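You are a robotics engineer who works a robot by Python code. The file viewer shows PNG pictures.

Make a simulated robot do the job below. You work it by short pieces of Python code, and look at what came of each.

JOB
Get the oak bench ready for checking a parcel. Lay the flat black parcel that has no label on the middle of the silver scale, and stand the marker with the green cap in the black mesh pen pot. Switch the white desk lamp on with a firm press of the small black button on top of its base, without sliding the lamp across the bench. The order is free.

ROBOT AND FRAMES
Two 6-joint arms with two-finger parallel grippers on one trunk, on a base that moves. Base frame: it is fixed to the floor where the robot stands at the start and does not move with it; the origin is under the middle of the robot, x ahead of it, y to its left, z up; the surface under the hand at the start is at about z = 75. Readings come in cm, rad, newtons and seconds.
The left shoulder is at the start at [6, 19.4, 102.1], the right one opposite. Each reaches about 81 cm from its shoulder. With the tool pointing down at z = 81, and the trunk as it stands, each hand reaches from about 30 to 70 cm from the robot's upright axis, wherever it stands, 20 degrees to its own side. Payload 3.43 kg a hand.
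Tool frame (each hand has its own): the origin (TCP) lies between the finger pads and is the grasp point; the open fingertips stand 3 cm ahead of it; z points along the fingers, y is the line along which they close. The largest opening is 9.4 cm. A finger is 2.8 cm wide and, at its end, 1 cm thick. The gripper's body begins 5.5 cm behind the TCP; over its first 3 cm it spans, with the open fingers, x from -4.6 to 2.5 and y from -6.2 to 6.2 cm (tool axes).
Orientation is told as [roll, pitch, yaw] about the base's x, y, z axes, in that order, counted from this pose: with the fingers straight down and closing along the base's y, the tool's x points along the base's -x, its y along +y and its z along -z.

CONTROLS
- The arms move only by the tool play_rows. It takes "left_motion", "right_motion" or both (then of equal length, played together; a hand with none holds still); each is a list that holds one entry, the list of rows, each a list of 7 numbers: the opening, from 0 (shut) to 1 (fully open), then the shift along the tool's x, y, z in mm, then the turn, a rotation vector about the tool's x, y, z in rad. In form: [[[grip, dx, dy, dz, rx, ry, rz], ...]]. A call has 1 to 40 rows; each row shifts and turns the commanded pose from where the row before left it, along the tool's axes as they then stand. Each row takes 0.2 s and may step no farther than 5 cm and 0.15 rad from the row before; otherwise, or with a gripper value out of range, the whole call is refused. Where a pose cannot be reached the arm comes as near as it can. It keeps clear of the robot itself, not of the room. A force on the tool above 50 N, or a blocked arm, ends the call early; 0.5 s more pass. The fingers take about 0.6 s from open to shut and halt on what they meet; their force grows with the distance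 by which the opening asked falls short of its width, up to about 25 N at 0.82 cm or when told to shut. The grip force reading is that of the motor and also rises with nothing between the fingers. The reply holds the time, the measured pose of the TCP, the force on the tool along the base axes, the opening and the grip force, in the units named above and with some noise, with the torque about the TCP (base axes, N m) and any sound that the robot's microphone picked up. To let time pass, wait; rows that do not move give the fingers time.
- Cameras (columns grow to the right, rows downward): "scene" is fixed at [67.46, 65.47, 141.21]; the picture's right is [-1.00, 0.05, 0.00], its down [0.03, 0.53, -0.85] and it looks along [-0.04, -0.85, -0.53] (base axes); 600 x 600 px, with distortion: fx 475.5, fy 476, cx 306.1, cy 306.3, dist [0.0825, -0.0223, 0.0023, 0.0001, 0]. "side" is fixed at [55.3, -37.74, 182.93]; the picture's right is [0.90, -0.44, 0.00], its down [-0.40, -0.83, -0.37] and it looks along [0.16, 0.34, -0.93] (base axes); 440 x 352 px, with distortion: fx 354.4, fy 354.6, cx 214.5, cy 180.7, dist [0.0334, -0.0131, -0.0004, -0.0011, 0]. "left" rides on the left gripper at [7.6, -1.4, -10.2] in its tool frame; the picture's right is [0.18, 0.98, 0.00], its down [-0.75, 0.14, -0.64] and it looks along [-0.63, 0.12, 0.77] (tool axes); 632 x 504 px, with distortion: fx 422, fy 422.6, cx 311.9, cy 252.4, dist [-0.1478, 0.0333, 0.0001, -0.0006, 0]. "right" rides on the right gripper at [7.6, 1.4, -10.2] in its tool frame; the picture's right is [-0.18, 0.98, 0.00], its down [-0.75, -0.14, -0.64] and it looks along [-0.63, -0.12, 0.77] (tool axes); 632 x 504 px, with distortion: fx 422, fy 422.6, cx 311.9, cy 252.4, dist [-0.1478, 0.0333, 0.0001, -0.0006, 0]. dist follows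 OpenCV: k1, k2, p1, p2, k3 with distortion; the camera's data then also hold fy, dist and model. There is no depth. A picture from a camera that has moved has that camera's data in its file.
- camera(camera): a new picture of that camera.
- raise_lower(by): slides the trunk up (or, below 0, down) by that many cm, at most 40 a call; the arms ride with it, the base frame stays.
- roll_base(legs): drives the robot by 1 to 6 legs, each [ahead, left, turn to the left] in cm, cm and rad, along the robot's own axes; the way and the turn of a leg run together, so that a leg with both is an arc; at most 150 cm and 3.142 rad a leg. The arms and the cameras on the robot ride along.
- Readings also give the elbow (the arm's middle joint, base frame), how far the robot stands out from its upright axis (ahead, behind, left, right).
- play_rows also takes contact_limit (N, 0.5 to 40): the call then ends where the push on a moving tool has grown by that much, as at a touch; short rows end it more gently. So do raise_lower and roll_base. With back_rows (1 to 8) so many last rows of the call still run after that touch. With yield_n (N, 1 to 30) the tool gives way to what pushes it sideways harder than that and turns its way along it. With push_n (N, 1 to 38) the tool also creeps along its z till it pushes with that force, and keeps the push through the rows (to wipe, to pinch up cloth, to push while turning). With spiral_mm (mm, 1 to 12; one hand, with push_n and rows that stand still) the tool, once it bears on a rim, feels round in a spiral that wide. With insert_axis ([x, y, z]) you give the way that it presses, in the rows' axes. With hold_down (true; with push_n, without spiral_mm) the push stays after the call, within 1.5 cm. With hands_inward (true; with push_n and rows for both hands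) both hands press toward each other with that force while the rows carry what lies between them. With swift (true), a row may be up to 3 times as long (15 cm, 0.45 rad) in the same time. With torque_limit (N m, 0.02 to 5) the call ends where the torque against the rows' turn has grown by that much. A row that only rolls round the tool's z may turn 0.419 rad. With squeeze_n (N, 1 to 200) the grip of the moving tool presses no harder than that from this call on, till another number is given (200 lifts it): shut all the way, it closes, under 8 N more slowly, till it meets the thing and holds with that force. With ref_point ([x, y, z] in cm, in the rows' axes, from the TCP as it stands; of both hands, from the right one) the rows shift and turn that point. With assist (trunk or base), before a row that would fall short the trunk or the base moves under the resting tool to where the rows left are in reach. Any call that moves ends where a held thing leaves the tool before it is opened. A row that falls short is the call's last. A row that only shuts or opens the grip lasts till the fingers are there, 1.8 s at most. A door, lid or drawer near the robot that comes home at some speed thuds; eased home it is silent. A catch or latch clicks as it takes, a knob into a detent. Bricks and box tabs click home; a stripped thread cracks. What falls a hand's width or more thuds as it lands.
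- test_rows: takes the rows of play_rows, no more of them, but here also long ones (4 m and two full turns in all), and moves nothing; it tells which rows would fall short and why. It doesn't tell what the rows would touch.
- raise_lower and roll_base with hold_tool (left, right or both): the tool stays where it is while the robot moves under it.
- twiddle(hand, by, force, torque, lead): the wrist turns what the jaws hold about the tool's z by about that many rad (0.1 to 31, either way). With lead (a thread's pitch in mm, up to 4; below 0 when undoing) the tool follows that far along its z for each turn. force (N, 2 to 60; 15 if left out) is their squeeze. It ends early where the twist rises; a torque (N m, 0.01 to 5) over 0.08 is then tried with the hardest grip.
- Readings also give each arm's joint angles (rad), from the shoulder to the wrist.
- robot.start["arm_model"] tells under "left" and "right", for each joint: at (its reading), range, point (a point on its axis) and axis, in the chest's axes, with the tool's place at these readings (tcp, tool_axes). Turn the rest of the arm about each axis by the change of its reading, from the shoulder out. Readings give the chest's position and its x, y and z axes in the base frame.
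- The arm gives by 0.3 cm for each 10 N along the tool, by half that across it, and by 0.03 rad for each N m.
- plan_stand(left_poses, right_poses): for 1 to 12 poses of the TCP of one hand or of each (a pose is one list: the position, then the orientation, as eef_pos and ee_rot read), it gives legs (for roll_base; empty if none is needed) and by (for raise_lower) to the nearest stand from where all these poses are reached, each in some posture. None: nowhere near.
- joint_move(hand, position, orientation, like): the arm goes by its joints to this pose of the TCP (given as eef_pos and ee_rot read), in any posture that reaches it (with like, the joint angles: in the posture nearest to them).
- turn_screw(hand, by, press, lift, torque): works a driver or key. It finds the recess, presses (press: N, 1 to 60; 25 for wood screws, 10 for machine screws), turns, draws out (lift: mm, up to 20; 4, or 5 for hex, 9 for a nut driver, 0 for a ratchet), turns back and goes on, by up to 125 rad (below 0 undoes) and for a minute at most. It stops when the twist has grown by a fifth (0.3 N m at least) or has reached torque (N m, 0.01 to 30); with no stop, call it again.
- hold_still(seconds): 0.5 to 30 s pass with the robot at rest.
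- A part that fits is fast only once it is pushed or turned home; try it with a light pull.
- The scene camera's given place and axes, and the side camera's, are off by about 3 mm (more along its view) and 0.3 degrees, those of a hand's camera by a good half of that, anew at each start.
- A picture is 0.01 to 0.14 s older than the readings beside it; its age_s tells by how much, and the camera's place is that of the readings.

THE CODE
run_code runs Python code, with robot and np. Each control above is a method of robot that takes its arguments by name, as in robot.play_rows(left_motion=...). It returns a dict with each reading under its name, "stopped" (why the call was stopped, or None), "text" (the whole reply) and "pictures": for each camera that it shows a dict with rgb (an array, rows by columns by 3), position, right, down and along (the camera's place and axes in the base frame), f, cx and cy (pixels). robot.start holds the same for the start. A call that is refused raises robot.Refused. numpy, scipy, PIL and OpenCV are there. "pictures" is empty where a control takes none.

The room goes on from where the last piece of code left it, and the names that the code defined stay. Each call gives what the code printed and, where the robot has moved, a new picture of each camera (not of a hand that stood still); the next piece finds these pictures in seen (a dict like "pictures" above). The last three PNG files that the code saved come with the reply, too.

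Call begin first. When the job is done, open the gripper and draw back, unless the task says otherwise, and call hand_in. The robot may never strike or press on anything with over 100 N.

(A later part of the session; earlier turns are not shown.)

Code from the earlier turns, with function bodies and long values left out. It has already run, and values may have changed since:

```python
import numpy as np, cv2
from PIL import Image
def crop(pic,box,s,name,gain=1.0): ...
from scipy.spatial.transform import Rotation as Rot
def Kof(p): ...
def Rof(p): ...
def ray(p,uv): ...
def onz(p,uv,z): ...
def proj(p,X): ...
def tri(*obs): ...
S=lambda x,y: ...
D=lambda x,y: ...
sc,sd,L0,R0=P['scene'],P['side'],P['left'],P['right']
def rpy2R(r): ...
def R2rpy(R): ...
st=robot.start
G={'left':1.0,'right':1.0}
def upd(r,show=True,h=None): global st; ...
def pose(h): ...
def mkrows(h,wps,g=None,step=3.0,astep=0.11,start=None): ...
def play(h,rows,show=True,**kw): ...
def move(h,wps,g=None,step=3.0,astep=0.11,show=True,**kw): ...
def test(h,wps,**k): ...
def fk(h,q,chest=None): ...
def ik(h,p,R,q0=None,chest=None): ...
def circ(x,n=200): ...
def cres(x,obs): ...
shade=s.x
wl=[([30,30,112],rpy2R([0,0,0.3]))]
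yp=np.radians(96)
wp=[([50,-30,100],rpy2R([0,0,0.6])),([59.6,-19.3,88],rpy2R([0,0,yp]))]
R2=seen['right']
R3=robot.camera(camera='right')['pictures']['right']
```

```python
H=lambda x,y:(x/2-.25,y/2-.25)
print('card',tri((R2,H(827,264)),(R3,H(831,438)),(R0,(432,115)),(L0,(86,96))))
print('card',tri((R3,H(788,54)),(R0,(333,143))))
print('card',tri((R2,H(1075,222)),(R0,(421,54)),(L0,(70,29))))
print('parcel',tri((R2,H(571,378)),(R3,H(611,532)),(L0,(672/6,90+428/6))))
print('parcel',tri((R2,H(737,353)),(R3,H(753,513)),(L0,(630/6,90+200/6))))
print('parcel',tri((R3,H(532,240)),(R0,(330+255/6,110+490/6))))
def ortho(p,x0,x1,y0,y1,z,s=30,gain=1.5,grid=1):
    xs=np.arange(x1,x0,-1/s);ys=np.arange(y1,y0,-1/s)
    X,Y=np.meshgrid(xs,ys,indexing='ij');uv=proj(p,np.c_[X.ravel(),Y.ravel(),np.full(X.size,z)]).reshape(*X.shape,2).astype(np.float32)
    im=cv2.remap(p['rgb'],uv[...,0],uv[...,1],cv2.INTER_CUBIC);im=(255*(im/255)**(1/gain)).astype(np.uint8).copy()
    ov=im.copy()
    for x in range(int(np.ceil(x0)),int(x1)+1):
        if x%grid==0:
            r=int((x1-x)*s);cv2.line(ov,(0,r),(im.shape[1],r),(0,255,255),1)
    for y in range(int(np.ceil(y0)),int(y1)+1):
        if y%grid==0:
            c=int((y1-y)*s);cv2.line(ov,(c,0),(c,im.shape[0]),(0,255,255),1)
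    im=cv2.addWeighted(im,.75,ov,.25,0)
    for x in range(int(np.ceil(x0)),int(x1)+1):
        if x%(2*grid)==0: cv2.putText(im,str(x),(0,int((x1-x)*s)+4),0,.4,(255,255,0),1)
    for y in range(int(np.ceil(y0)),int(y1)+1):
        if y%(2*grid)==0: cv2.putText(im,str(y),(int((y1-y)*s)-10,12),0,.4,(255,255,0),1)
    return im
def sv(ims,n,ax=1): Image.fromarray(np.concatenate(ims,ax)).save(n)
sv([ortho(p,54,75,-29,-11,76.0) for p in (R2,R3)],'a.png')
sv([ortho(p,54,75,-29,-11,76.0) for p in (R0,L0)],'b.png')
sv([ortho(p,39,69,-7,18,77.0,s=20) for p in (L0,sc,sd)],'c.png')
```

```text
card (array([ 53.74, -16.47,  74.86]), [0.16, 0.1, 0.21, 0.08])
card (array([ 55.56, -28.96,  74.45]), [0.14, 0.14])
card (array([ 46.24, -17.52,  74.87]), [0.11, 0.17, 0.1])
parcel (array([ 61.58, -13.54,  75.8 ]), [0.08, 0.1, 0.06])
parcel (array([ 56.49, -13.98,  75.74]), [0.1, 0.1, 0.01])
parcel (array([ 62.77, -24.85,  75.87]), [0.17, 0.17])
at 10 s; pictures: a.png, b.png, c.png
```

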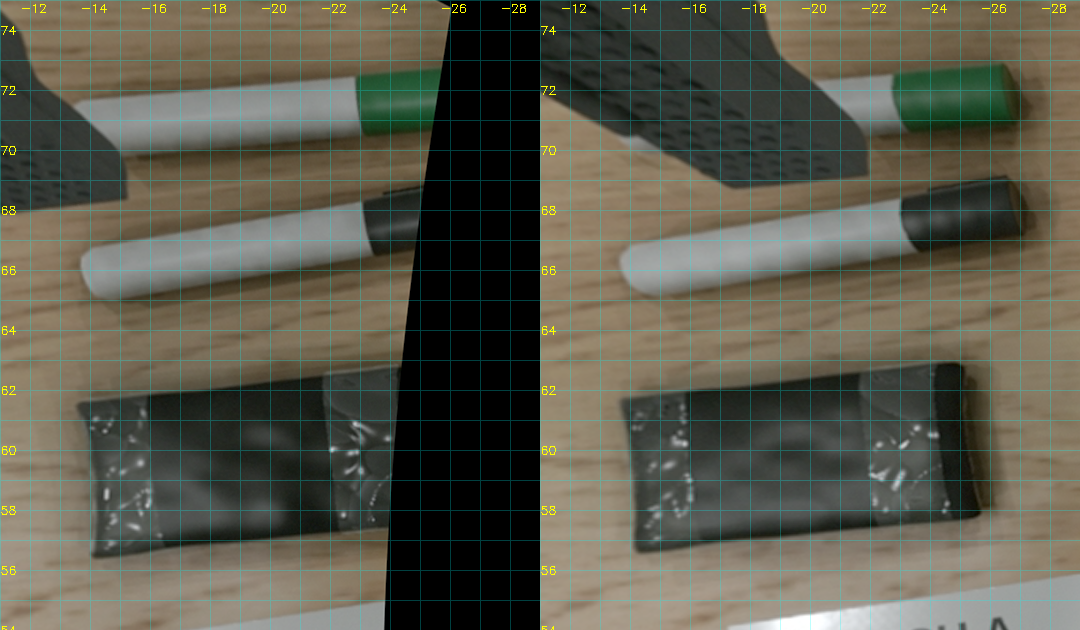

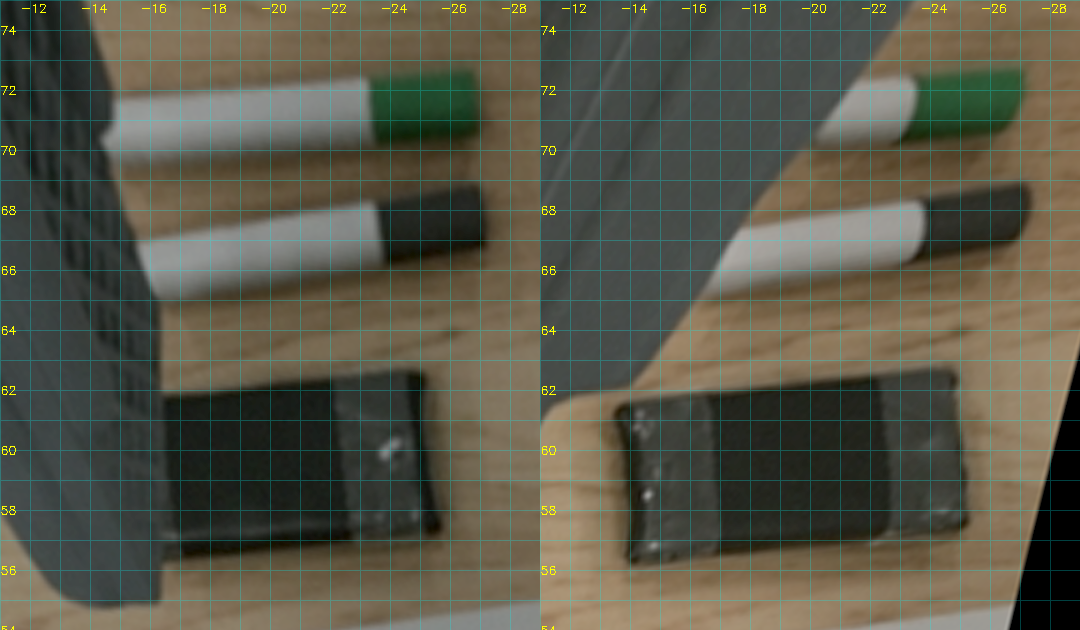

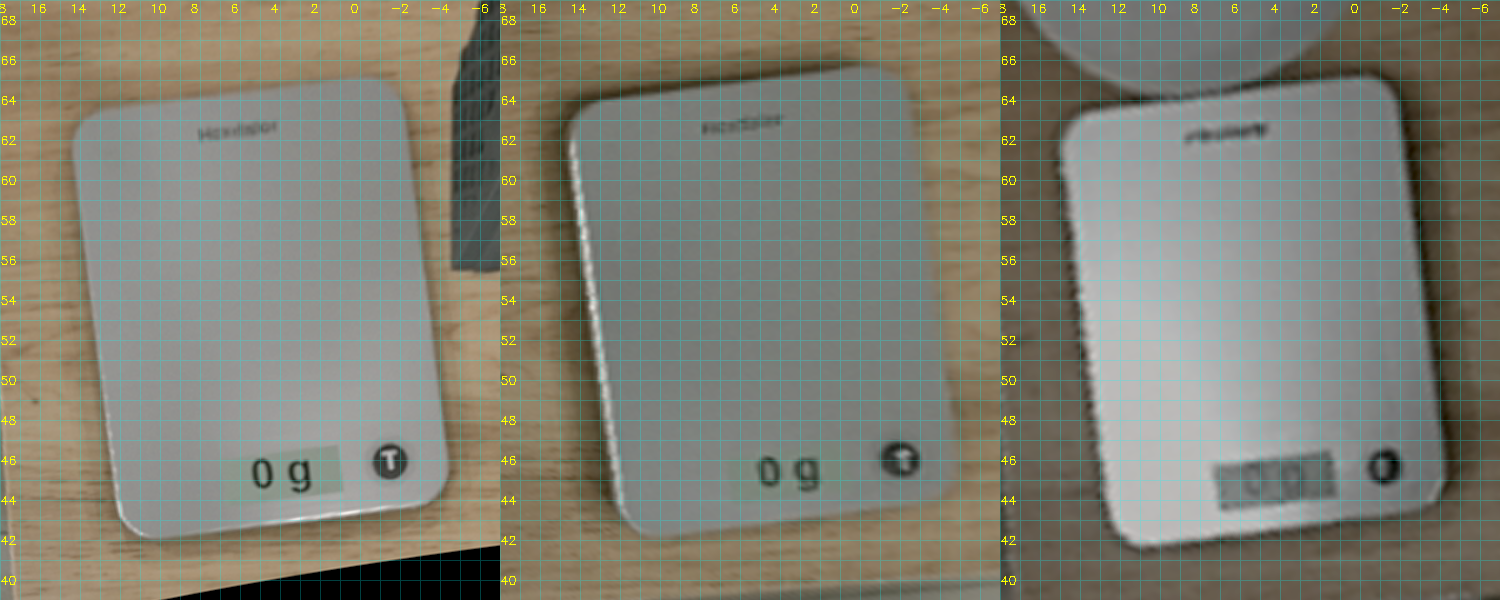

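```python
Rp=rpy2R([0,0,yp])
move('right',[([59.6,-19.4,84],Rp)],g=0.75)
move('right',[([59.6,-19.4,80],Rp)],step=1.5)
move('right',[([59.6,-19.4,78.6],Rp)],step=0.3,contact_limit=4)
```

```text
t 11.5 stopped None
right [59.6, -19.48, 83.91] [0.008, -0.002, 1.672] F [0.4, 0.2, 0.0] T [0.01, 0.03, -0.01] w 7.1 gf 0.1 q [-0.014, 0.981, 0.0, 1.176, -0.408, 1.035, -1.438] elb [34.41, -24.2, 116.08]
t 12.5 stopped None
right [59.76, -19.49, 79.73] [-0.003, -0.002, 1.674] F [-0.2, 0.1, 0.0] T [0.0, 0.03, -0.01] w 7.1 gf 0.1 q [0.012, 1.047, 0.0, 1.189, -0.433, 0.946, -1.422] elb [35.43, -24.33, 113.82]
t 13.7 stopped None
right [59.51, -19.38, 78.82] [-0.003, -0.002, 1.674] F [0.7, 0.0, 0.0] T [0.01, 0.0, 0.02] w 7.1 gf 0.0 q [0.017, 1.061, 0.0, 1.197, -0.442, 0.923, -1.414] elb [35.68, -24.15, 113.81]
at 14 s; pictures: scene, right, side
```

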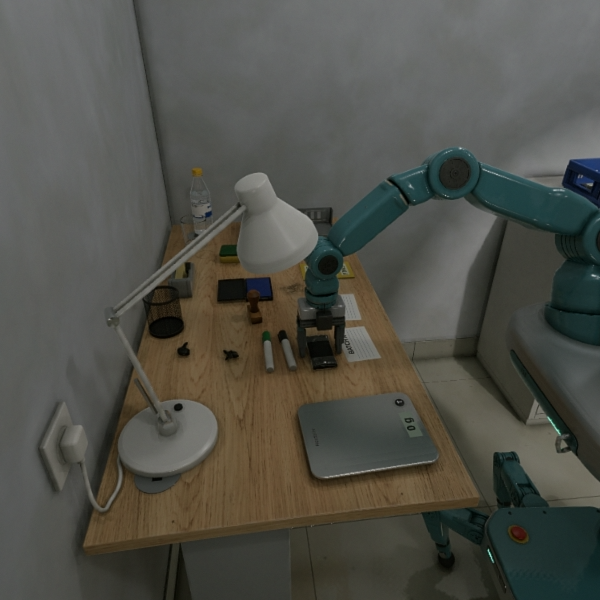

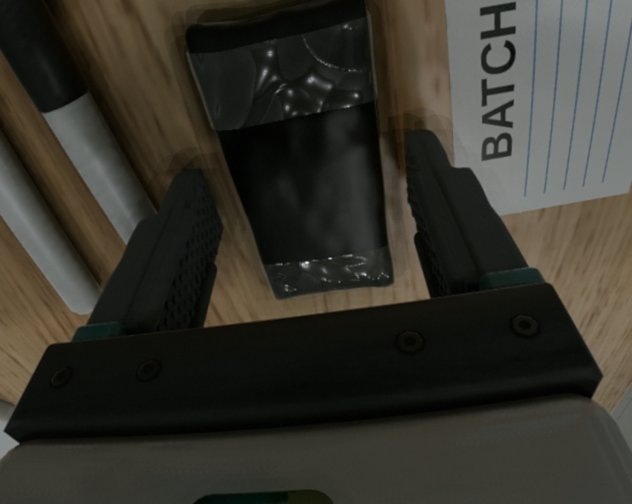

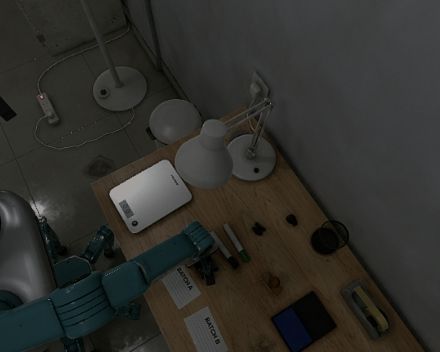

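```python
def rel(h,d,g=None,n=1,**kw):
    p,R=pose(h); g=G[h] if g is None else g
    return play(h,[[float(g),*map(float,R.T@np.array(d,float)*10/n),0,0,0] for i in range(n)],**kw)
def grip(h,g,n=4,**kw): return play(h,[[float(g),0,0,0,0,0,0]]*n,**kw)
r=rel('right',[0,0,-1.2],n=12,contact_limit=3)
print(r['text'])
```

```text
t 16.2 stopped stopped in row 10 (right hand): the force on the tool changed by as much as was asked; the commanded pose now lies on the row's line, as far along as the tool got
right [59.53, -19.17, 77.94] [-0.003, -0.002, 1.674] F [0.1, -0.3, 0.3] T [-0.02, 0.02, 0.0] w 7.1 gf 0.1 q [0.019, 1.079, 0.0, 1.189, -0.445, 0.915, -1.412] elb [35.72, -24.09, 113.11]
time: 16.2
left_eef_pos: [30.1, 29.87, 111.86]
left_ee_rot: [-0.001, 0.005, 0.301]
left_ft_force: [-1.4, 0.2, -0.5]
left_ft_torque: [0.0, -0.04, -0.01]
left_grip_width: 9.4
left_gripper_force: 0.1
left_joint angles: [-0.023, -0.241, 0.0, 1.927, -0.351, 1.473, 0.361]
left_elbow: [1.82, 30.62, 131.92]
right_eef_pos: [59.53, -19.17, 77.94]
right_ee_rot: [-0.003, -0.002, 1.674]
right_ft_force: [0.1, -0.3, 0.3]
right_ft_torque: [-0.02, 0.02, 0.0]
right_grip_width: 7.1
right_gripper_force: 0.1
right_joint angles: [0.019, 1.079, 0.0, 1.189, -0.445, 0.915, -1.412]
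right_elbow: [35.72, -24.09, 113.11]
right joints allow a turn about the tool's z of: [4.363, -1.571]
trunk travel left (down, up): [-45.0, 14.0]
robot x, y, heading: [-0.21, -0.18, 0.001]
stands out: [64.7, 31.0, 36.4, 35.4]
chest position: [-0.02, -0.08, 102.12]
chest axes: [[1.0, 0.0, 0.0001], [0.0, 1.0, 0.0], [-0.0001, 0.0, 1.0]]
stopped in row 10 (right hand): the force on the tool changed by as much as was asked; the commanded pose now lies on the row's line, as far along as the tool got
at 16 s; pictures: scene, right, side
```

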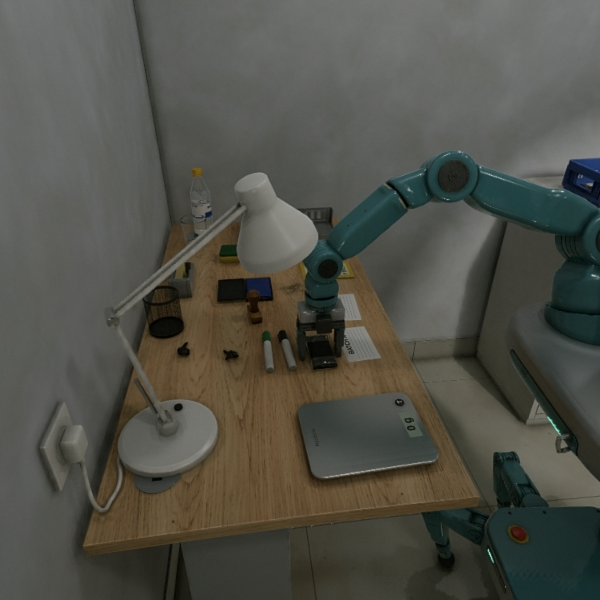

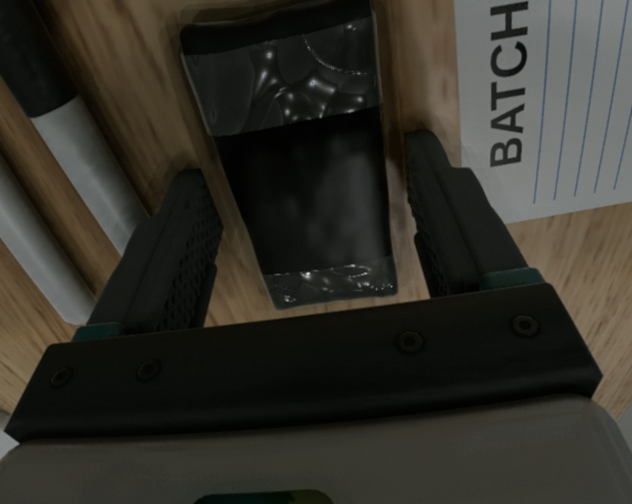

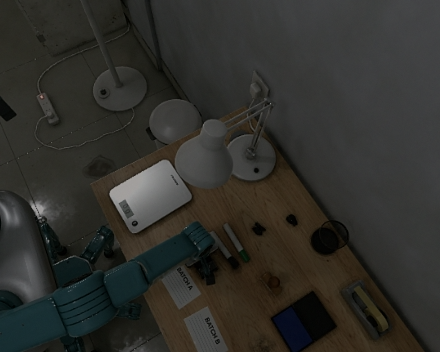

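```python
rel('right',[0.05,-0.1,0.2])
grip('right',0.0,n=8,squeeze_n=12)
zg=st['right_eef_pos'][2]
if 4.0<st['right_grip_width']<5.6:
    rel('right',[0,0,7],n=7)
```

```text
t 16.7 stopped None
right [59.59, -19.15, 78.19] [-0.005, -0.002, 1.674] F [0.1, 0.3, -1.1] T [0.02, -0.01, -0.01] w 7.1 gf 0.0 q [0.017, 1.075, 0.0, 1.192, -0.443, 0.916, -1.412] elb [35.91, -24.11, 113.3]
t 19.5 stopped None
right [59.63, -19.19, 78.19] [-0.003, 0.004, 1.672] F [0.0, 0.0, 0.5] T [0.04, -0.02, 0.0] w 5.23 gf 12.3 q [0.017, 1.077, 0.0, 1.189, -0.45, 0.92, -1.407] elb [35.8, -24.05, 113.32]
t 21.4 stopped None
right [59.66, -19.23, 85.43] [-0.003, 0.004, 1.674] F [0.2, 0.4, 0.0] T [0.0, -0.02, -0.03] w 5.23 gf 12.5 q [-0.028, 0.951, 0.0, 1.187, -0.41, 1.051, -1.431] elb [33.68, -24.16, 117.0]
at 21 s; pictures: scene, right, side
```

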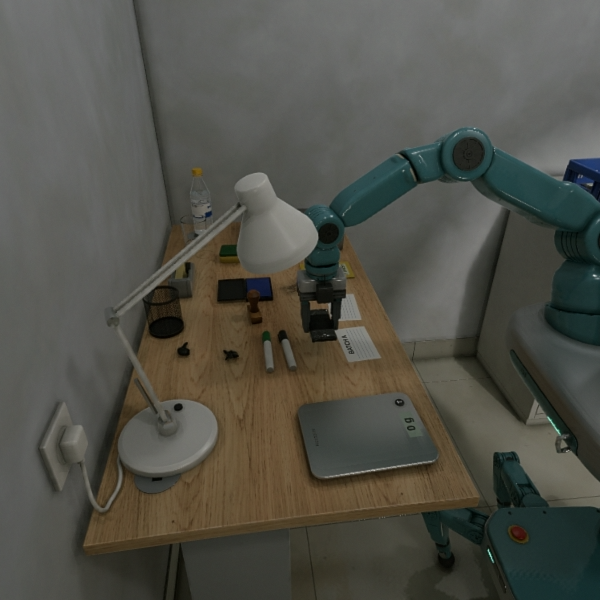

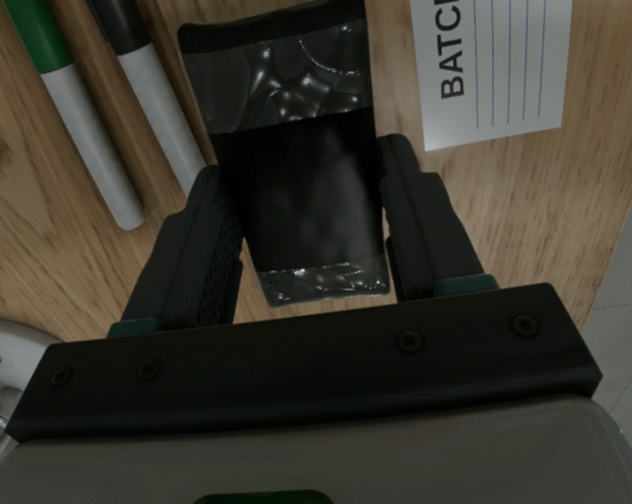

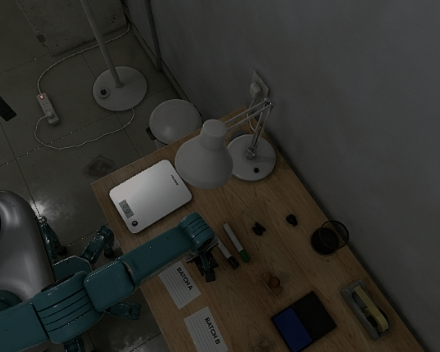

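```python
Rs=rpy2R([0,0,np.radians(97)])
wp=[([51,-14,85],Rs),([51,0,84.5],Rs),([53.7,5.2,83],Rs)]
test('right',wp); move('right',wp,step=2)
```

```text
every row is in reach
t 25.5 stopped None
right [53.41, 4.92, 83.04] [0.007, -0.003, 1.698] F [1.1, 0.4, -0.4] T [0.03, 0.05, -0.01] w 5.23 gf 12.2 q [-0.457, 1.141, 0.0, 1.203, -0.37, 0.993, -1.007] elb [33.39, -10.25, 116.3]
at 26 s; pictures: scene, right, side
```

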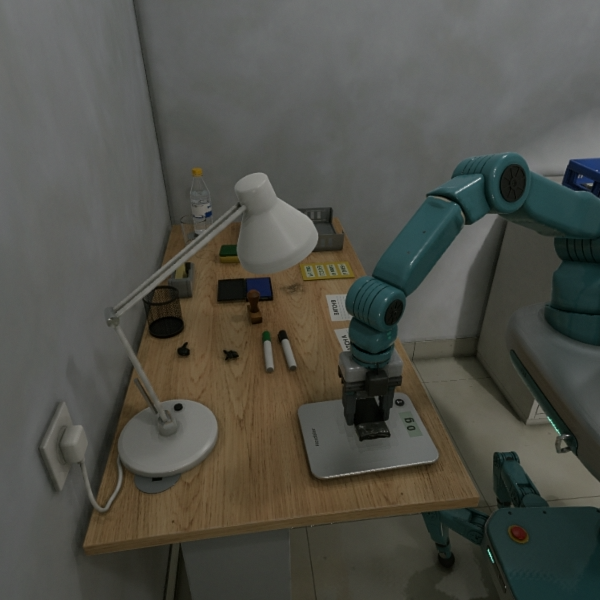

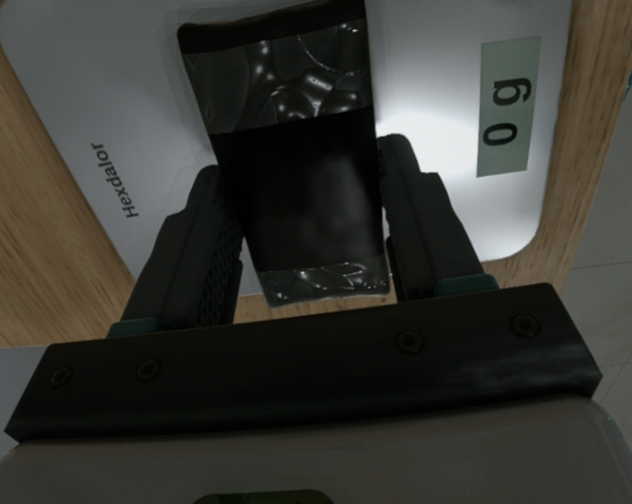

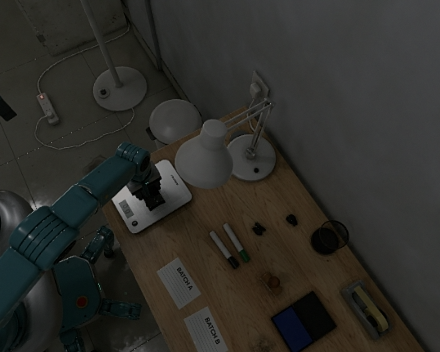

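```python
Rk=seen['right']
print('logo',tri((Rk,(113,180)),(L0,(266,196))))
rel('right',[0.3,0.2,-1.5],n=3)
rel('right',[0,0,-2.6],n=20,contact_limit=2.5)
```

```text
logo (array([62.73,  6.19, 76.67]), [0.02, 0.02])
t 26.5 stopped None
right [53.91, 5.46, 81.46] [0.007, -0.003, 1.698] F [-0.1, 0.0, -0.1] T [0.0, 0.0, 0.03] w 5.23 gf 12.1 q [-0.45, 1.189, 0.0, 1.166, -0.374, 0.983, -1.007] elb [33.7, -9.7, 114.71]
t 29.5 stopped stopped in row 13 (right hand): the force on the tool changed by as much as was asked; the commanded pose now lies on the row's line, as far along as the tool got
right [53.9, 5.17, 80.13] [0.007, -0.001, 1.698] F [0.1, 0.3, -0.3] T [0.01, -0.03, 0.0] w 5.23 gf 12.0 q [-0.44, 1.21, 0.0, 1.169, -0.384, 0.956, -1.004] elb [34.19, -9.87, 114.27]
at 30 s; pictures: scene, right, side
```

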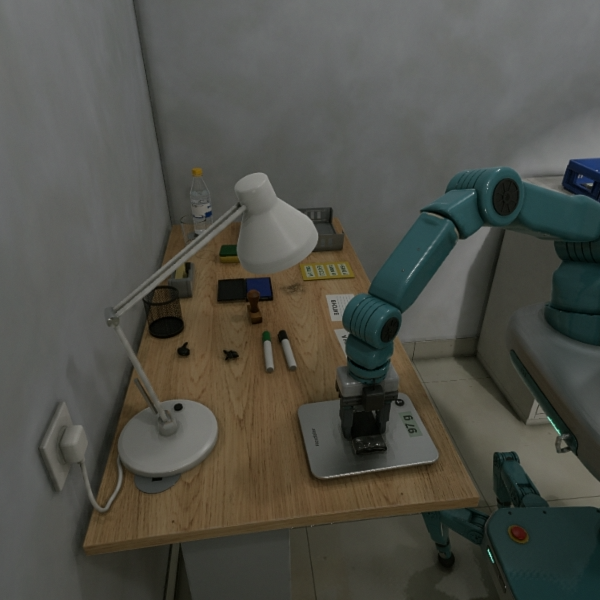

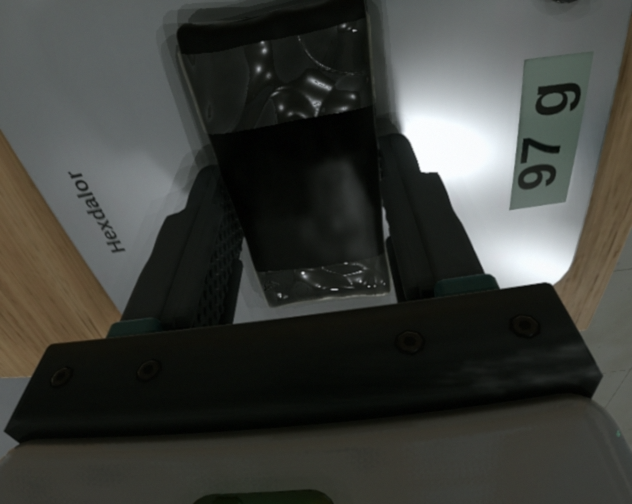

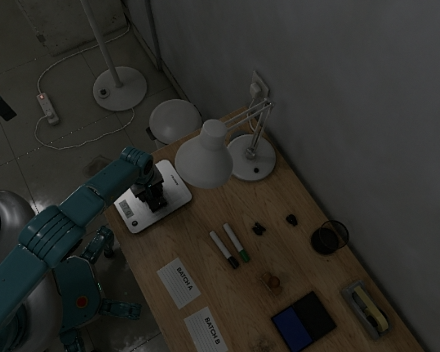

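```python
play('right',[[g,0,0,0,0,0,0] for g in (0.6,0.66,0.72,0.78,0.78,0.78)])
rel('right',[0,0,6],n=5)
move('right',[([47,0,90],Rs),([46,-10,93],Rs)])
Rk=robot.camera(camera='right')['pictures']['right']
s2=robot.camera(camera='scene')['pictures']['scene']
sv([ortho(p,39,69,-7,18,77.5,s=20) for p in (Rk,s2)],'c.png')
```

```text
t 31.1 stopped None
right [53.91, 5.17, 80.13] [0.007, -0.001, 1.698] F [-0.1, 0.3, -0.6] T [0.01, -0.02, 0.03] w 7.34 gf 0.1 q [-0.44, 1.21, 0.0, 1.169, -0.384, 0.956, -1.004] elb [34.19, -9.87, 114.27]
t 32.6 stopped None
right [53.69, 5.37, 86.09] [0.005, -0.001, 1.698] F [0.0, 0.1, -0.4] T [-0.01, 0.0, 0.02] w 7.34 gf 0.1 q [-0.478, 1.107, 0.0, 1.168, -0.351, 1.065, -1.018] elb [32.66, -10.15, 117.37]
t 34.7 stopped None
right [46.15, -9.98, 92.8] [0.003, -0.002, 1.687] F [-0.4, 0.7, 0.6] T [-0.01, -0.01, 0.0] w 7.34 gf 0.1 q [-0.305, 0.564, 0.0, 1.808, -0.415, 0.923, -1.105] elb [24.84, -22.37, 127.74]
at 35 s; pictures: scene, right, side, c.png
```

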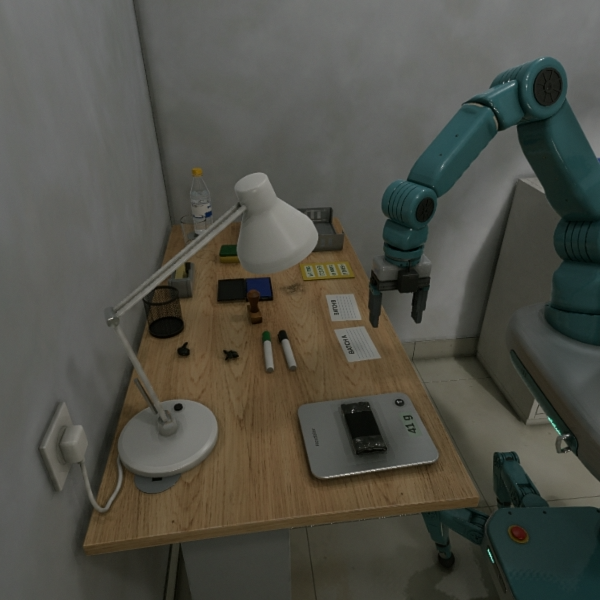

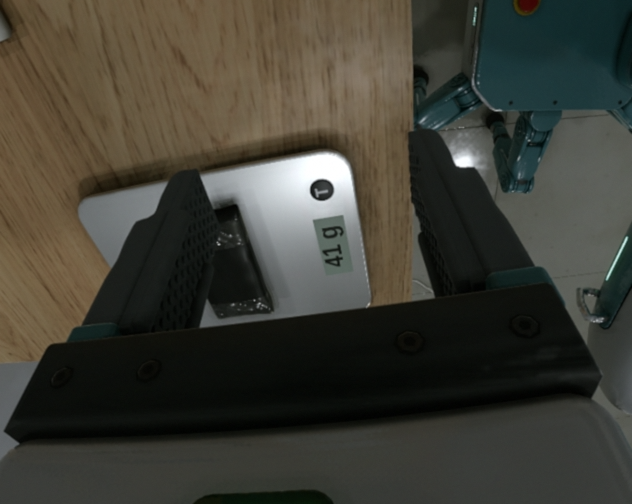

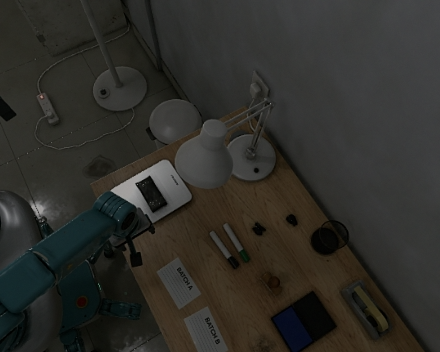

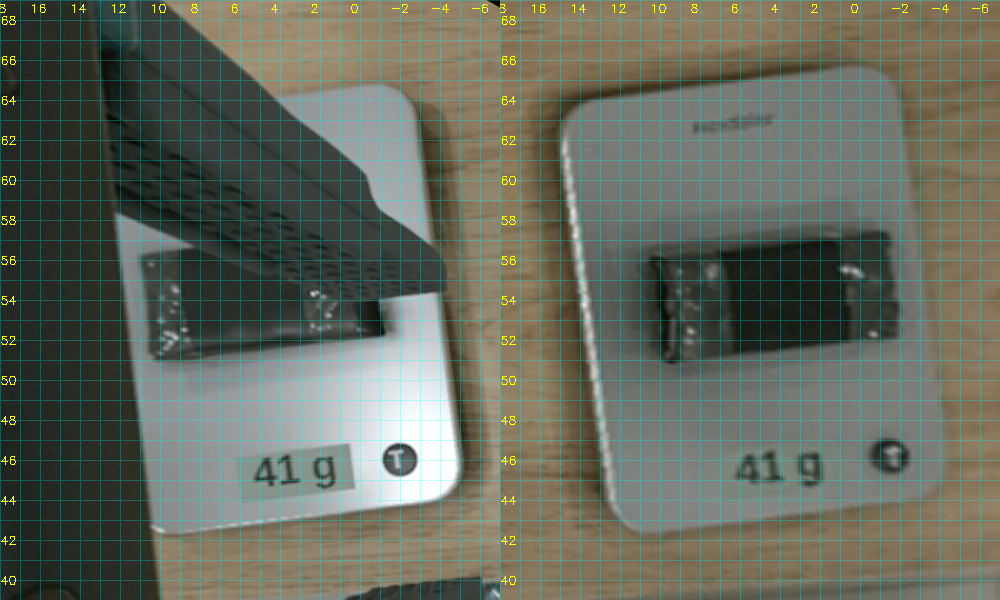

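```python
print('ring',tri((sc,(563,442)),(sd,(42,220)),(Rk,(586,300))))
print('foot FL',tri((sc,(447,560)),(sd,(108,253))))
print('chest front',tri((sc,(511,350)),(sd,(56,285))))
Ll=robot.camera(camera='left')['pictures']['left']
print('left leg foot',[onz(Ll,uv,2) for uv in [(220,5),(190,150)]])
print('cabinet',onz(R0,(198,14),0),onz(R0,(213,47),0))
def Rtool(z,xh):
    z=np.array(z,float);z/=np.linalg.norm(z);x=np.array(xh,float);x-=z*(x@z);x/=np.linalg.norm(x);return np.c_[x,np.cross(z,x),z]
m=np.array([70.75,-13.8,0])-np.array([71.65,-26.6,0]);m/=np.linalg.norm(m)
a=np.radians(35)
Rg=Rtool(m*np.sin(a)+np.array([0,0,-np.cos(a)]),m)
def Rins(yaw,a=a):
    hd=np.array([np.cos(yaw),np.sin(yaw),0]);return Rtool(hd*np.cos(a)+np.array([0,0,-np.sin(a)]),[0,0,-1])
def Rbut(az,t):
    hd=np.array([np.cos(az),np.sin(az),0]);return Rtool(hd*np.sin(t)+np.array([0,0,-np.cos(t)]),-hd)
pg=np.array([71.5,-26,78.3]);pi_=np.array([94,-31,90]);pb=np.array([87,-3,81])
ps=[list(p)+list(R2rpy(R)) for p,R in [(pg,Rg),(pi_+[0,0,9],Rins(0)),(pi_,Rins(0))]]
print(robot.plan_stand(right_poses=[list(map(float,p)) for p in ps])['text'])
for dx,dy,dz in [(0,0,0),(10,-10,0),(15,-15,0),(15,-15,-10),(18,-15,-8)]:
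    ch=(np.array([dx,dy,102.12+dz]),np.eye(3));print(dx,dy,dz)
    for n,p,R,q0 in [('g',pg,Rg,[0.2,1,0,1.2,-1,1,1.5]),('i',pi_,Rins(0),[0,1,0,.8,0,.5,0]),('i2',pi_+[0,0,9],Rins(0),[0,1,0,.8,0,.5,0]),('b',pb,Rbut(np.radians(50),np.radians(35)),[0,1,0,.8,-0.5,.8,0])]:
        q,e=ik('right',p,R,q0,ch);print('  ',n,q,round(e,2),fk('right',q,ch)[0][[3,5]].round(0).tolist())
```

```text
ring (array([21.8 , 10.7 , 78.73]), [0.4, 0.59, 0.78])
foot FL (array([30.44,  4.97, 36.66]), [2.6, 2.6])
chest front (array([ 21.6 , -10.26,  82.52]), [0.56, 0.56])
left leg foot [array([48.82, 13.16,  2.  ]), array([92.27, 19.81,  2.  ])]
cabinet [ 45.87 -61.17   0.  ] [ 55.21 -59.81   0.  ]
legs: [[15.0, -7.5, 0.0], [0.0, 0.0, 0.524]]
by: 0.0
0 0 0
   g [0.29 1.47 0.   0.23 0.24 1.34 1.2 ] 6.12 [[37.0, -28.0, 99.0], [64.0, -35.0, 96.0]]
   i [ 0.16  1.46  0.    0.23 -0.17  0.26 -0.22] 10.56 [[38.0, -24.0, 100.0], [66.0, -28.0, 99.0]]
   i2 [ 0.12  1.35  0.    0.23 -0.21  0.35 -0.18] 10.63 [[38.0, -24.0, 104.0], [66.0, -28.0, 106.0]]
   b [-0.08  1.6   0.    0.23  0.14  0.62 -0.93] 10.54 [[38.0, -15.0, 99.0], [66.0, -12.0, 96.0]]
10 -10 0
   g [0.18 1.23 0.   0.87 0.27 1.14 1.2 ] 0.0 [[47.0, -37.0, 107.0], [72.0, -38.0, 95.0]]
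   i [ 0.03  1.46  0.    0.23 -0.39  0.47  0.04] 0.71 [[48.0, -30.0, 102.0], [76.0, -31.0, 101.0]]
   i2 [-0.02  1.33  0.    0.23 -0.38  0.59  0.03] 1.18 [[48.0, -30.0, 106.0], [76.0, -31.0, 110.0]]
   b [-0.23  1.64  0.    0.23  0.06  0.74 -0.74] 4.26 [[47.0, -21.0, 99.0], [74.0, -13.0, 97.0]]
15 -15 0
   g [0.11 1.07 0.   1.31 0.34 0.86 1.17] 0.0 [[50.0, -42.0, 113.0], [72.0, -38.0, 95.0]]
   i [-0.06  1.14  0.    0.98 -1.4   0.25  1.13] 0.0 [[51.0, -36.0, 112.0], [77.0, -31.0, 102.0]]
   i2 [-0.11  1.02  0.    0.91 -0.91  0.37  0.65] 0.0 [[50.0, -36.0, 116.0], [77.0, -31.0, 111.0]]
   b [-0.32  1.66  0.    0.23  0.01  0.79 -0.62] 1.8 [[51.0, -23.0, 100.0], [77.0, -13.0, 97.0]]
15 -15 -10
   g [0.04 0.87 0.   1.33 0.31 1.01 1.29] 0.0 [[48.0, -42.0, 108.0], [72.0, -38.0, 95.0]]
   i [-0.12  1.01  0.    0.9  -0.87  0.39  0.6 ] 0.0 [[50.0, -36.0, 106.0], [77.0, -31.0, 102.0]]
   i2 [-0.17  1.    0.    0.61 -0.58  0.65  0.29] 0.0 [[49.0, -35.0, 107.0], [77.0, -31.0, 111.0]]
   b [-0.37  1.51  0.    0.23 -0.01  0.94 -0.56] 1.81 [[51.0, -23.0, 95.0], [77.0, -13.0, 97.0]]
18 -15 -8
   g [0.06 0.82 0.   1.52 0.33 0.89 1.23] 0.0 [[50.0, -42.0, 112.0], [72.0, -38.0, 95.0]]
   i [-0.11  0.91  0.    1.17 -1.3   0.3   1.06] 0.0 [[51.0, -37.0, 111.0], [77.0, -31.0, 102.0]]
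   i2 [-0.17  0.83  0.    1.02 -0.82  0.47  0.57] 0.0 [[50.0, -37.0, 113.0], [77.0, -31.0, 111.0]]
   b [-0.38  1.41  0.    0.49 -0.02  0.84 -0.55] 0.0 [[54.0, -24.0, 100.0], [79.0, -12.0, 98.0]]
at 35 s; pictures: scene, side
```

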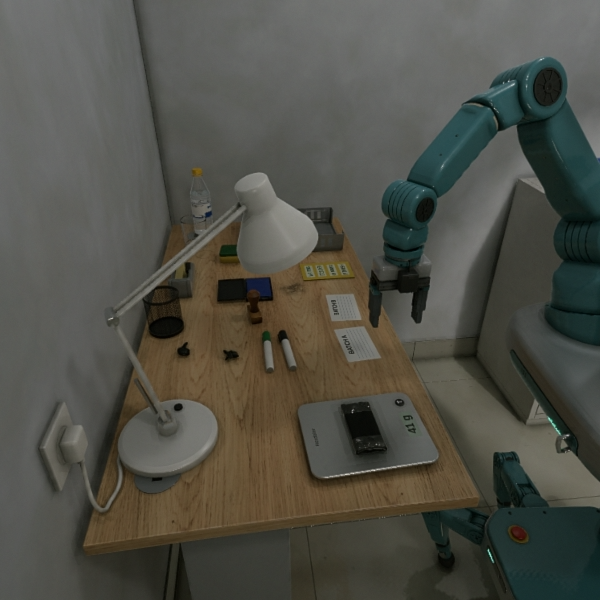

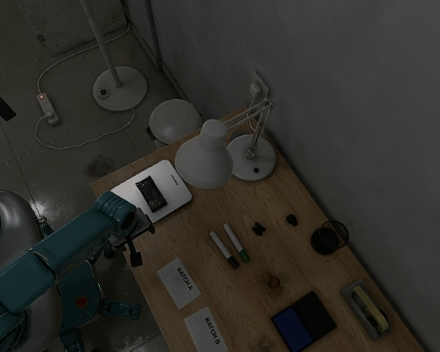

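```python
print('feet',onz(sc,(447,562),2),onz(sd,(108,253),2),onz(sd,(63,251),2),onz(sd,(133,335),2),onz(Rk,(420,78),2),onz(Rk,(494,122),2))
wl=[([34,30,105],rpy2R([0,0,-0.6])),([36,28,100],rpy2R([0,0.0,-1.65]))]
test('left',wl); move('left',wl)
wr=[([44,-28,98],rpy2R([0,0,1.75]))]
test('right',wr); move('right',wr)
```

```text
feet [ 21.94 -14.59   2.  ] [21.32 15.81  2.  ] [ 1.34 26.7   2.  ] [ 19.22 -25.31   2.  ] [21.91 14.83  2.  ] [ 1.62 26.79  2.  ]
every row is in reach
t 38.9 stopped None
left [35.88, 28.02, 100.21] [-0.004, 0.006, -1.652] F [0.0, 0.8, 0.4] T [-0.02, 0.01, -0.01] w 9.4 gf 0.0 q [0.054, 0.017, 0.0, 2.096, -0.412, 1.051, -1.492] elb [9.95, 30.57, 131.75]
every row is in reach
t 40.8 stopped None
right [43.75, -28.1, 97.71] [-0.004, 0.0, 1.754] F [0.4, 0.3, -0.5] T [-0.01, -0.04, -0.03] w 7.34 gf 0.0 q [0.068, 0.269, 0.0, 1.847, -0.408, 1.037, -1.613] elb [17.67, -30.24, 129.85]
at 41 s; pictures: scene, right, left, side
```

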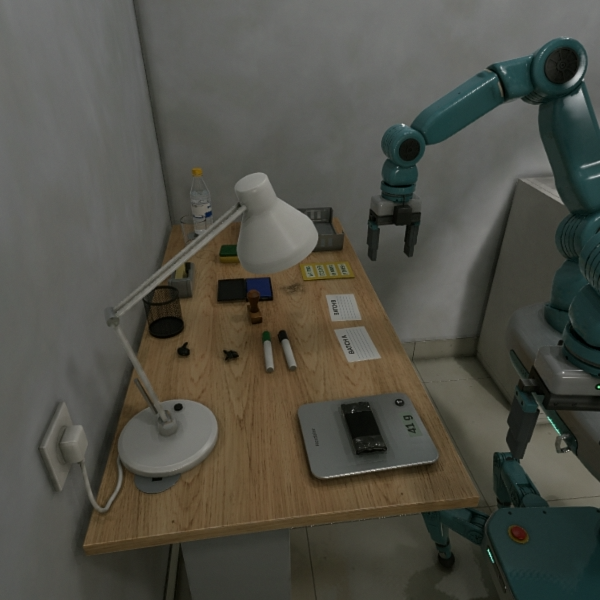

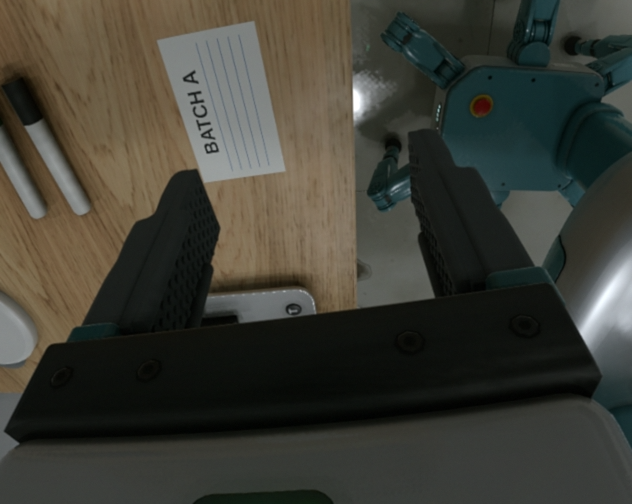

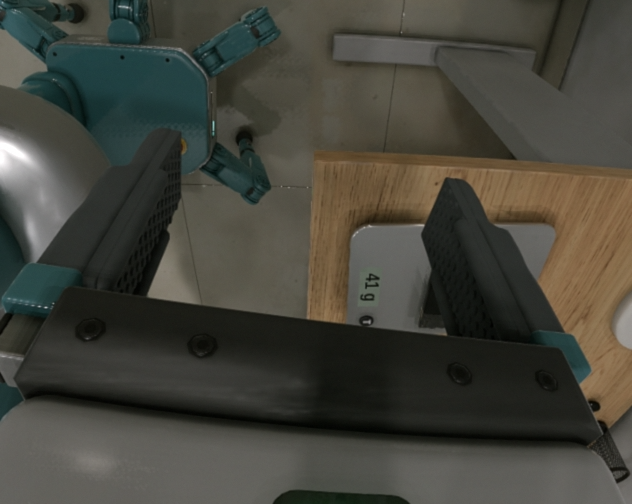

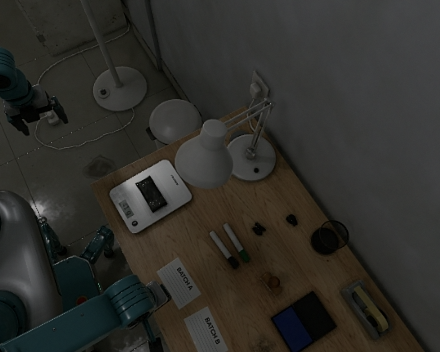

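```python
for z in (80,86):
    print(z,[onz(sd,uv,z)[:2].round(1).tolist() for uv in [(0,191),(12,191),(22,196),(30,205),(36,218),(45,250),(56,285)]])
for uv in [(535,303),(519,310),(509,325),(508,345),(511,355)]:
    o,d=ray(sc,uv); print(uv,[ (o+d*(y-o[1])/d[1]).round(1).tolist() for y in (-10,-15,-20)])
Lk=seen['left'];Rk2=seen['right']
print('table edge',[onz(Rk2,uv,75) for uv in [(352,10),(356,290)]],onz(Lk,(314,160),75))
print('foot',onz(Lk,(333,35),2),onz(Lk,(333,60),2))
# lamp model as spheres
def seg(a,b,r,n=20): return [(np.array(a)+(np.array(b)-np.array(a))*t,r) for t in np.linspace(0,1,n)]
lamp=seg([88.46,3.59,79],[92.45,5.27,102.9],1.8)+seg([92.45,5.27,102.9],[73.9,-3.4,116.4],1.8)+seg([71.7,-4.25,118],[70,-5,113],3.5,5)
for k,rr in [(0,6.9),(1.7,6.4),(3.4,5.2),(5,4)]:
    x=shade.copy();nz=np.array([x[3],x[4],1]);nz/=np.linalg.norm(nz);x[:3]+=nz*k;x[5]=rr
    lamp+=[(c,0.2) for c in circ(x,30)]
LP=np.array([c for c,r in lamp]);LR=np.array([r for c,r in lamp])
def armsph(h,q,ch=None):
    pts,R=fk(h,q,ch);t=pts[-1]
    s=seg(pts[1],pts[3],6.5,8)+seg(pts[3],pts[4],6,4)+seg(pts[4],pts[5],5,8)+seg(pts[5],pts[5],6,1)+seg(pts[5],t-R[:,2]*10,4.8,5)
    s+=seg(t+R@[-1,-4.5,-7.5],t+R@[-1,4.5,-7.5],3.6,5)+[(t+R@[8,1.4,-11],3.3),(t+R@[6,0,-15],2.5)]+seg(t+R@[0,0,-5],t+R@[0,0,1],2,4)
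    return np.array([c for c,r in s]),np.array([r for c,r in s])
def clear(h,q,ch=None):
    C,r=armsph(h,q,ch);d=np.linalg.norm(C[:,None]-LP[None],axis=2)-r[:,None]-LR[None]
    i,j=np.unravel_index(d.argmin(),d.shape);return round(float(d.min()),1),int(i),int(j)
def chest(x,y,th,dz=0): return (np.array([x,y,102.12+dz]),Rot.from_euler('z',th).as_matrix())
for stand in [(14,-15,0.08,0),(14,-20,0.5,0),(14,-24,0.8,0),(14,-28,1.0,0),(14,-24,0.8,-5)]:
    ch=chest(*stand);print(stand,'shoulder',fk('right',st['right_joint angles'],ch)[0][1])
    for n,p,R,q0 in [('g',pg,Rg,[0.2,1,0,1.2,-1,1,1.5]),('i',pi_,Rins(0),[0,1,0,.8,0,.5,0]),('i2',pi_+[0,0,9],Rins(0),[0,1,0,.8,0,.5,0])]+[('b%d %d'%(az,t),pb,Rbut(np.radians(az),np.radians(t)),[0,1,0,.8,-0.5,.8,0]) for az,t in [(50,20),(50,35),(80,20),(80,30),(50,50)]]:
        q,e=ik('right',p,R,q0,ch);print('  ',n,q,round(e,2),fk('right',q,ch)[0][[3,5]].round(0).tolist(),clear('right',q,ch))
```

```text
80 [[12.8, 25.1], [16.1, 23.5], [18.4, 20.6], [19.8, 16.7], [20.3, 11.9], [20.1, 1.5], [20.2, -9.4]]
86 [[15.3, 21.4], [18.4, 19.9], [20.5, 17.2], [21.9, 13.5], [22.3, 9.0], [22.1, -0.8], [22.2, -11.0]]
(535, 303) [[20.3, -10.0, 93.6], [17.2, -15.0, 90.5], [14.1, -20.0, 87.3]]
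(519, 310) [[23.0, -10.0, 92.1], [20.0, -15.0, 88.9], [17.1, -20.0, 85.6]]
(509, 325) [[24.1, -10.0, 88.7], [21.2, -15.0, 85.2], [18.3, -20.0, 81.8]]
(508, 345) [[23.2, -10.0, 83.9], [20.3, -15.0, 80.1], [17.3, -20.0, 76.3]]
(511, 355) [[22.0, -10.0, 81.4], [19.0, -15.0, 77.4], [16.0, -20.0, 73.4]]
table edge [array([ 41.09, -30.75,  75.  ]), array([39.08, -2.77, 75.  ])] [37.23 17.69 75.  ]
foot [42.41 14.48  2.  ] [43.2   8.53  2.  ]
(14, -15, 0.08, 0) shoulder [ 21.53 -33.9  102.12]
   g [0.19 1.02 0.   1.34 0.34 0.85 1.15] 0.0 [[51.0, -41.0, 113.0], [72.0, -38.0, 95.0]] (18.3, 31, 62)
   i [ 0.03  1.09  0.    1.03 -1.5   0.24  1.23] 0.0 [[52.0, -36.0, 113.0], [77.0, -31.0, 102.0]] (15.0, 20, 61)
   i2 [-0.03  0.96  0.    0.97 -0.95  0.35  0.69] 0.0 [[50.0, -36.0, 117.0], [77.0, -31.0, 111.0]] (13.8, 20, 61)
   b50 20 [-0.29  1.61  0.    0.23 -0.18  0.95 -0.48] 4.17 [[51.0, -21.0, 101.0], [77.0, -10.0, 99.0]] (2.6, 20, 65)
   b50 35 [-0.24  1.63  0.    0.23  0.    0.81 -0.63] 1.27 [[51.0, -23.0, 100.0], [78.0, -12.0, 97.0]] (3.1, 36, 0)
   b80 20 [-0.25  1.6   0.    0.23 -0.04  1.03 -1.07] 5.88 [[51.0, -23.0, 101.0], [78.0, -12.0, 99.0]] (3.5, 20, 65)
   b80 30 [-0.21  1.61  0.    0.23  0.14  0.98 -1.18] 4.84 [[52.0, -24.0, 100.0], [79.0, -15.0, 98.0]] (4.9, 36, 0)
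   b50 50 [-0.19  1.47  0.    0.66  0.48  0.42 -1.1 ] 0.0 [[52.0, -26.0, 104.0], [77.0, -15.0, 94.0]] (2.4, 36, 1)
(14, -20, 0.5, 0) shoulder [ 28.59 -34.18 102.12]
   g [0.6  0.73 0.   1.72 0.52 0.67 0.95] 0.0 [[56.0, -42.0, 117.0], [72.0, -38.0, 95.0]] (18.3, 31, 62)
   i [ 0.41  0.73  0.    1.5  -2.35  0.33  2.15] 0.0 [[56.0, -38.0, 119.0], [77.0, -31.0, 102.0]] (15.0, 20, 61)
   i2 [ 0.35  0.58  0.    1.46 -1.68  0.29  1.48] 0.0 [[53.0, -38.0, 123.0], [77.0, -31.0, 111.0]] (13.8, 20, 61)
   b50 20 [ 0.06  1.34  0.    0.52 -0.23  0.95 -0.39] 0.0 [[58.0, -22.0, 105.0], [82.0, -8.0, 100.0]] (0.5, 14, 62)
   b50 35 [ 0.11  1.13  0.    1.03 -0.06  0.41 -0.53] 0.0 [[58.0, -26.0, 111.0], [79.0, -12.0, 98.0]] (2.2, 14, 61)
   b80 20 [ 0.1   1.46  0.    0.23 -0.05  1.18 -1.03] 1.25 [[58.0, -22.0, 101.0], [84.0, -11.0, 100.0]] (2.8, 15, 63)
   b80 30 [ 0.15  1.46  0.    0.23  0.13  1.14 -1.14] 0.09 [[59.0, -23.0, 100.0], [85.0, -13.0, 99.0]] (2.6, 36, 0)
   b50 50 [ 0.17  1.08  0.    1.26  1.49  0.16 -2.11] 0.0 [[59.0, -28.0, 112.0], [77.0, -15.0, 94.0]] (2.4, 36, 1)
(14, -24, 0.8, 0) shoulder [ 32.13 -33.24 102.12]
   g [0.92 0.6  0.   1.88 0.69 0.63 0.75] 0.0 [[58.0, -41.0, 119.0], [72.0, -38.0, 95.0]] (18.3, 31, 62)
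   i [ 0.72  0.56  0.    1.69 -2.61  0.38  2.45] 0.0 [[58.0, -37.0, 121.0], [77.0, -31.0, 102.0]] (15.0, 20, 61)
   i2 [ 0.67  0.39  0.    1.65 -2.    0.26  1.84] 0.0 [[54.0, -38.0, 125.0], [77.0, -31.0, 111.0]] (13.8, 20, 61)
   b50 20 [ 0.33  1.03  0.    0.98 -0.27  0.71 -0.3 ] 0.0 [[61.0, -23.0, 112.0], [82.0, -8.0, 100.0]] (-0.9, 14, 62)
   b50 35 [ 0.38  0.92  0.    1.3  -0.04  0.26 -0.53] 0.0 [[61.0, -26.0, 114.0], [79.0, -12.0, 98.0]] (1.6, 15, 62)
   b80 20 [ 0.38  1.13  0.    0.73 -0.03  0.96 -1.01] 0.0 [[62.0, -23.0, 108.0], [86.0, -10.0, 100.0]] (0.7, 11, 60)
   b80 30 [ 0.43  1.05  0.    0.92  0.21  0.78 -1.22] 0.0 [[62.0, -25.0, 110.0], [85.0, -13.0, 99.0]] (2.6, 36, 0)
   b50 50 [ 0.44  0.9   0.    1.49 -0.96 -0.22  0.35] 0.0 [[61.0, -27.0, 114.0], [77.0, -15.0, 94.0]] (2.4, 36, 1)
(14, -28, 1.0, 0) shoulder [ 33.6  -33.45 102.12]
   g [1.11 0.54 0.   1.95 0.81 0.63 0.64] 0.0 [[59.0, -40.0, 120.0], [72.0, -38.0, 95.0]] (18.3, 31, 62)
   i [ 0.92  0.48  0.    1.76 -2.7   0.4   2.59] 0.0 [[58.0, -36.0, 122.0], [77.0, -31.0, 102.0]] (15.0, 20, 61)
   i2 [ 0.87  0.3   0.    1.72 -2.14  0.25  2.03] 0.0 [[54.0, -37.0, 126.0], [77.0, -31.0, 111.0]] (13.8, 20, 61)
   b50 20 [ 0.51  0.92  0.    1.09 -0.25  0.65 -0.28] 0.0 [[62.0, -23.0, 113.0], [82.0, -8.0, 100.0]] (-0.9, 14, 62)
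   b50 35 [ 0.56  0.83  0.    1.38  0.03  0.21 -0.57] 0.0 [[62.0, -26.0, 115.0], [79.0, -12.0, 98.0]] (1.3, 15, 62)
   b80 20 [ 0.56  1.    0.    0.88 -0.    0.88 -1.01] 0.0 [[63.0, -23.0, 110.0], [86.0, -10.0, 100.0]] (0.7, 11, 61)
   b80 30 [ 0.61  0.94  0.    1.04  0.26  0.71 -1.26] 0.0 [[63.0, -25.0, 112.0], [85.0, -13.0, 99.0]] (2.6, 36, 0)
   b50 50 [ 0.62  0.81  0.    1.56 -0.81 -0.26  0.24] 0.0 [[62.0, -27.0, 115.0], [77.0, -15.0, 94.0]] (2.4, 36, 1)
(14, -24, 0.8, -5) shoulder [ 32.13 -33.24  97.12]
   g [0.89 0.47 0.   1.91 0.61 0.71 0.88] 0.0 [[56.0, -41.0, 118.0], [72.0, -38.0, 95.0]] (18.3, 31, 62)
   i [ 0.69  0.46  0.    1.68 -2.34  0.3   2.19] 0.0 [[55.0, -37.0, 119.0], [77.0, -31.0, 102.0]] (15.0, 20, 61)
   i2 [ 0.63  0.32  0.    1.59 -1.48  0.27  1.31] 0.0 [[52.0, -38.0, 122.0], [77.0, -31.0, 111.0]] (13.8, 20, 61)
   b50 20 [ 0.3   0.94  0.    0.98 -0.26  0.8  -0.3 ] 0.0 [[60.0, -23.0, 109.0], [82.0, -8.0, 100.0]] (-0.3, 14, 62)
   b50 35 [ 0.35  0.82  0.    1.31 -0.09  0.34 -0.46] 0.0 [[60.0, -26.0, 112.0], [79.0, -12.0, 98.0]] (2.1, 15, 62)
   b80 20 [ 0.35  1.05  0.    0.72 -0.04  1.05 -0.98] 0.0 [[61.0, -23.0, 106.0], [86.0, -10.0, 100.0]] (1.4, 11, 60)
   b80 30 [ 0.4   0.96  0.    0.93  0.18  0.85 -1.17] 0.0 [[61.0, -26.0, 108.0], [85.0, -13.0, 99.0]] (2.6, 36, 0)
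   b50 50 [ 0.41  0.78  0.    1.52 -1.26 -0.16  0.68] 0.0 [[60.0, -28.0, 113.0], [77.0, -15.0, 94.0]] (2.4, 36, 1)
at 41 s; pictures: none, as the robot has not moved
```

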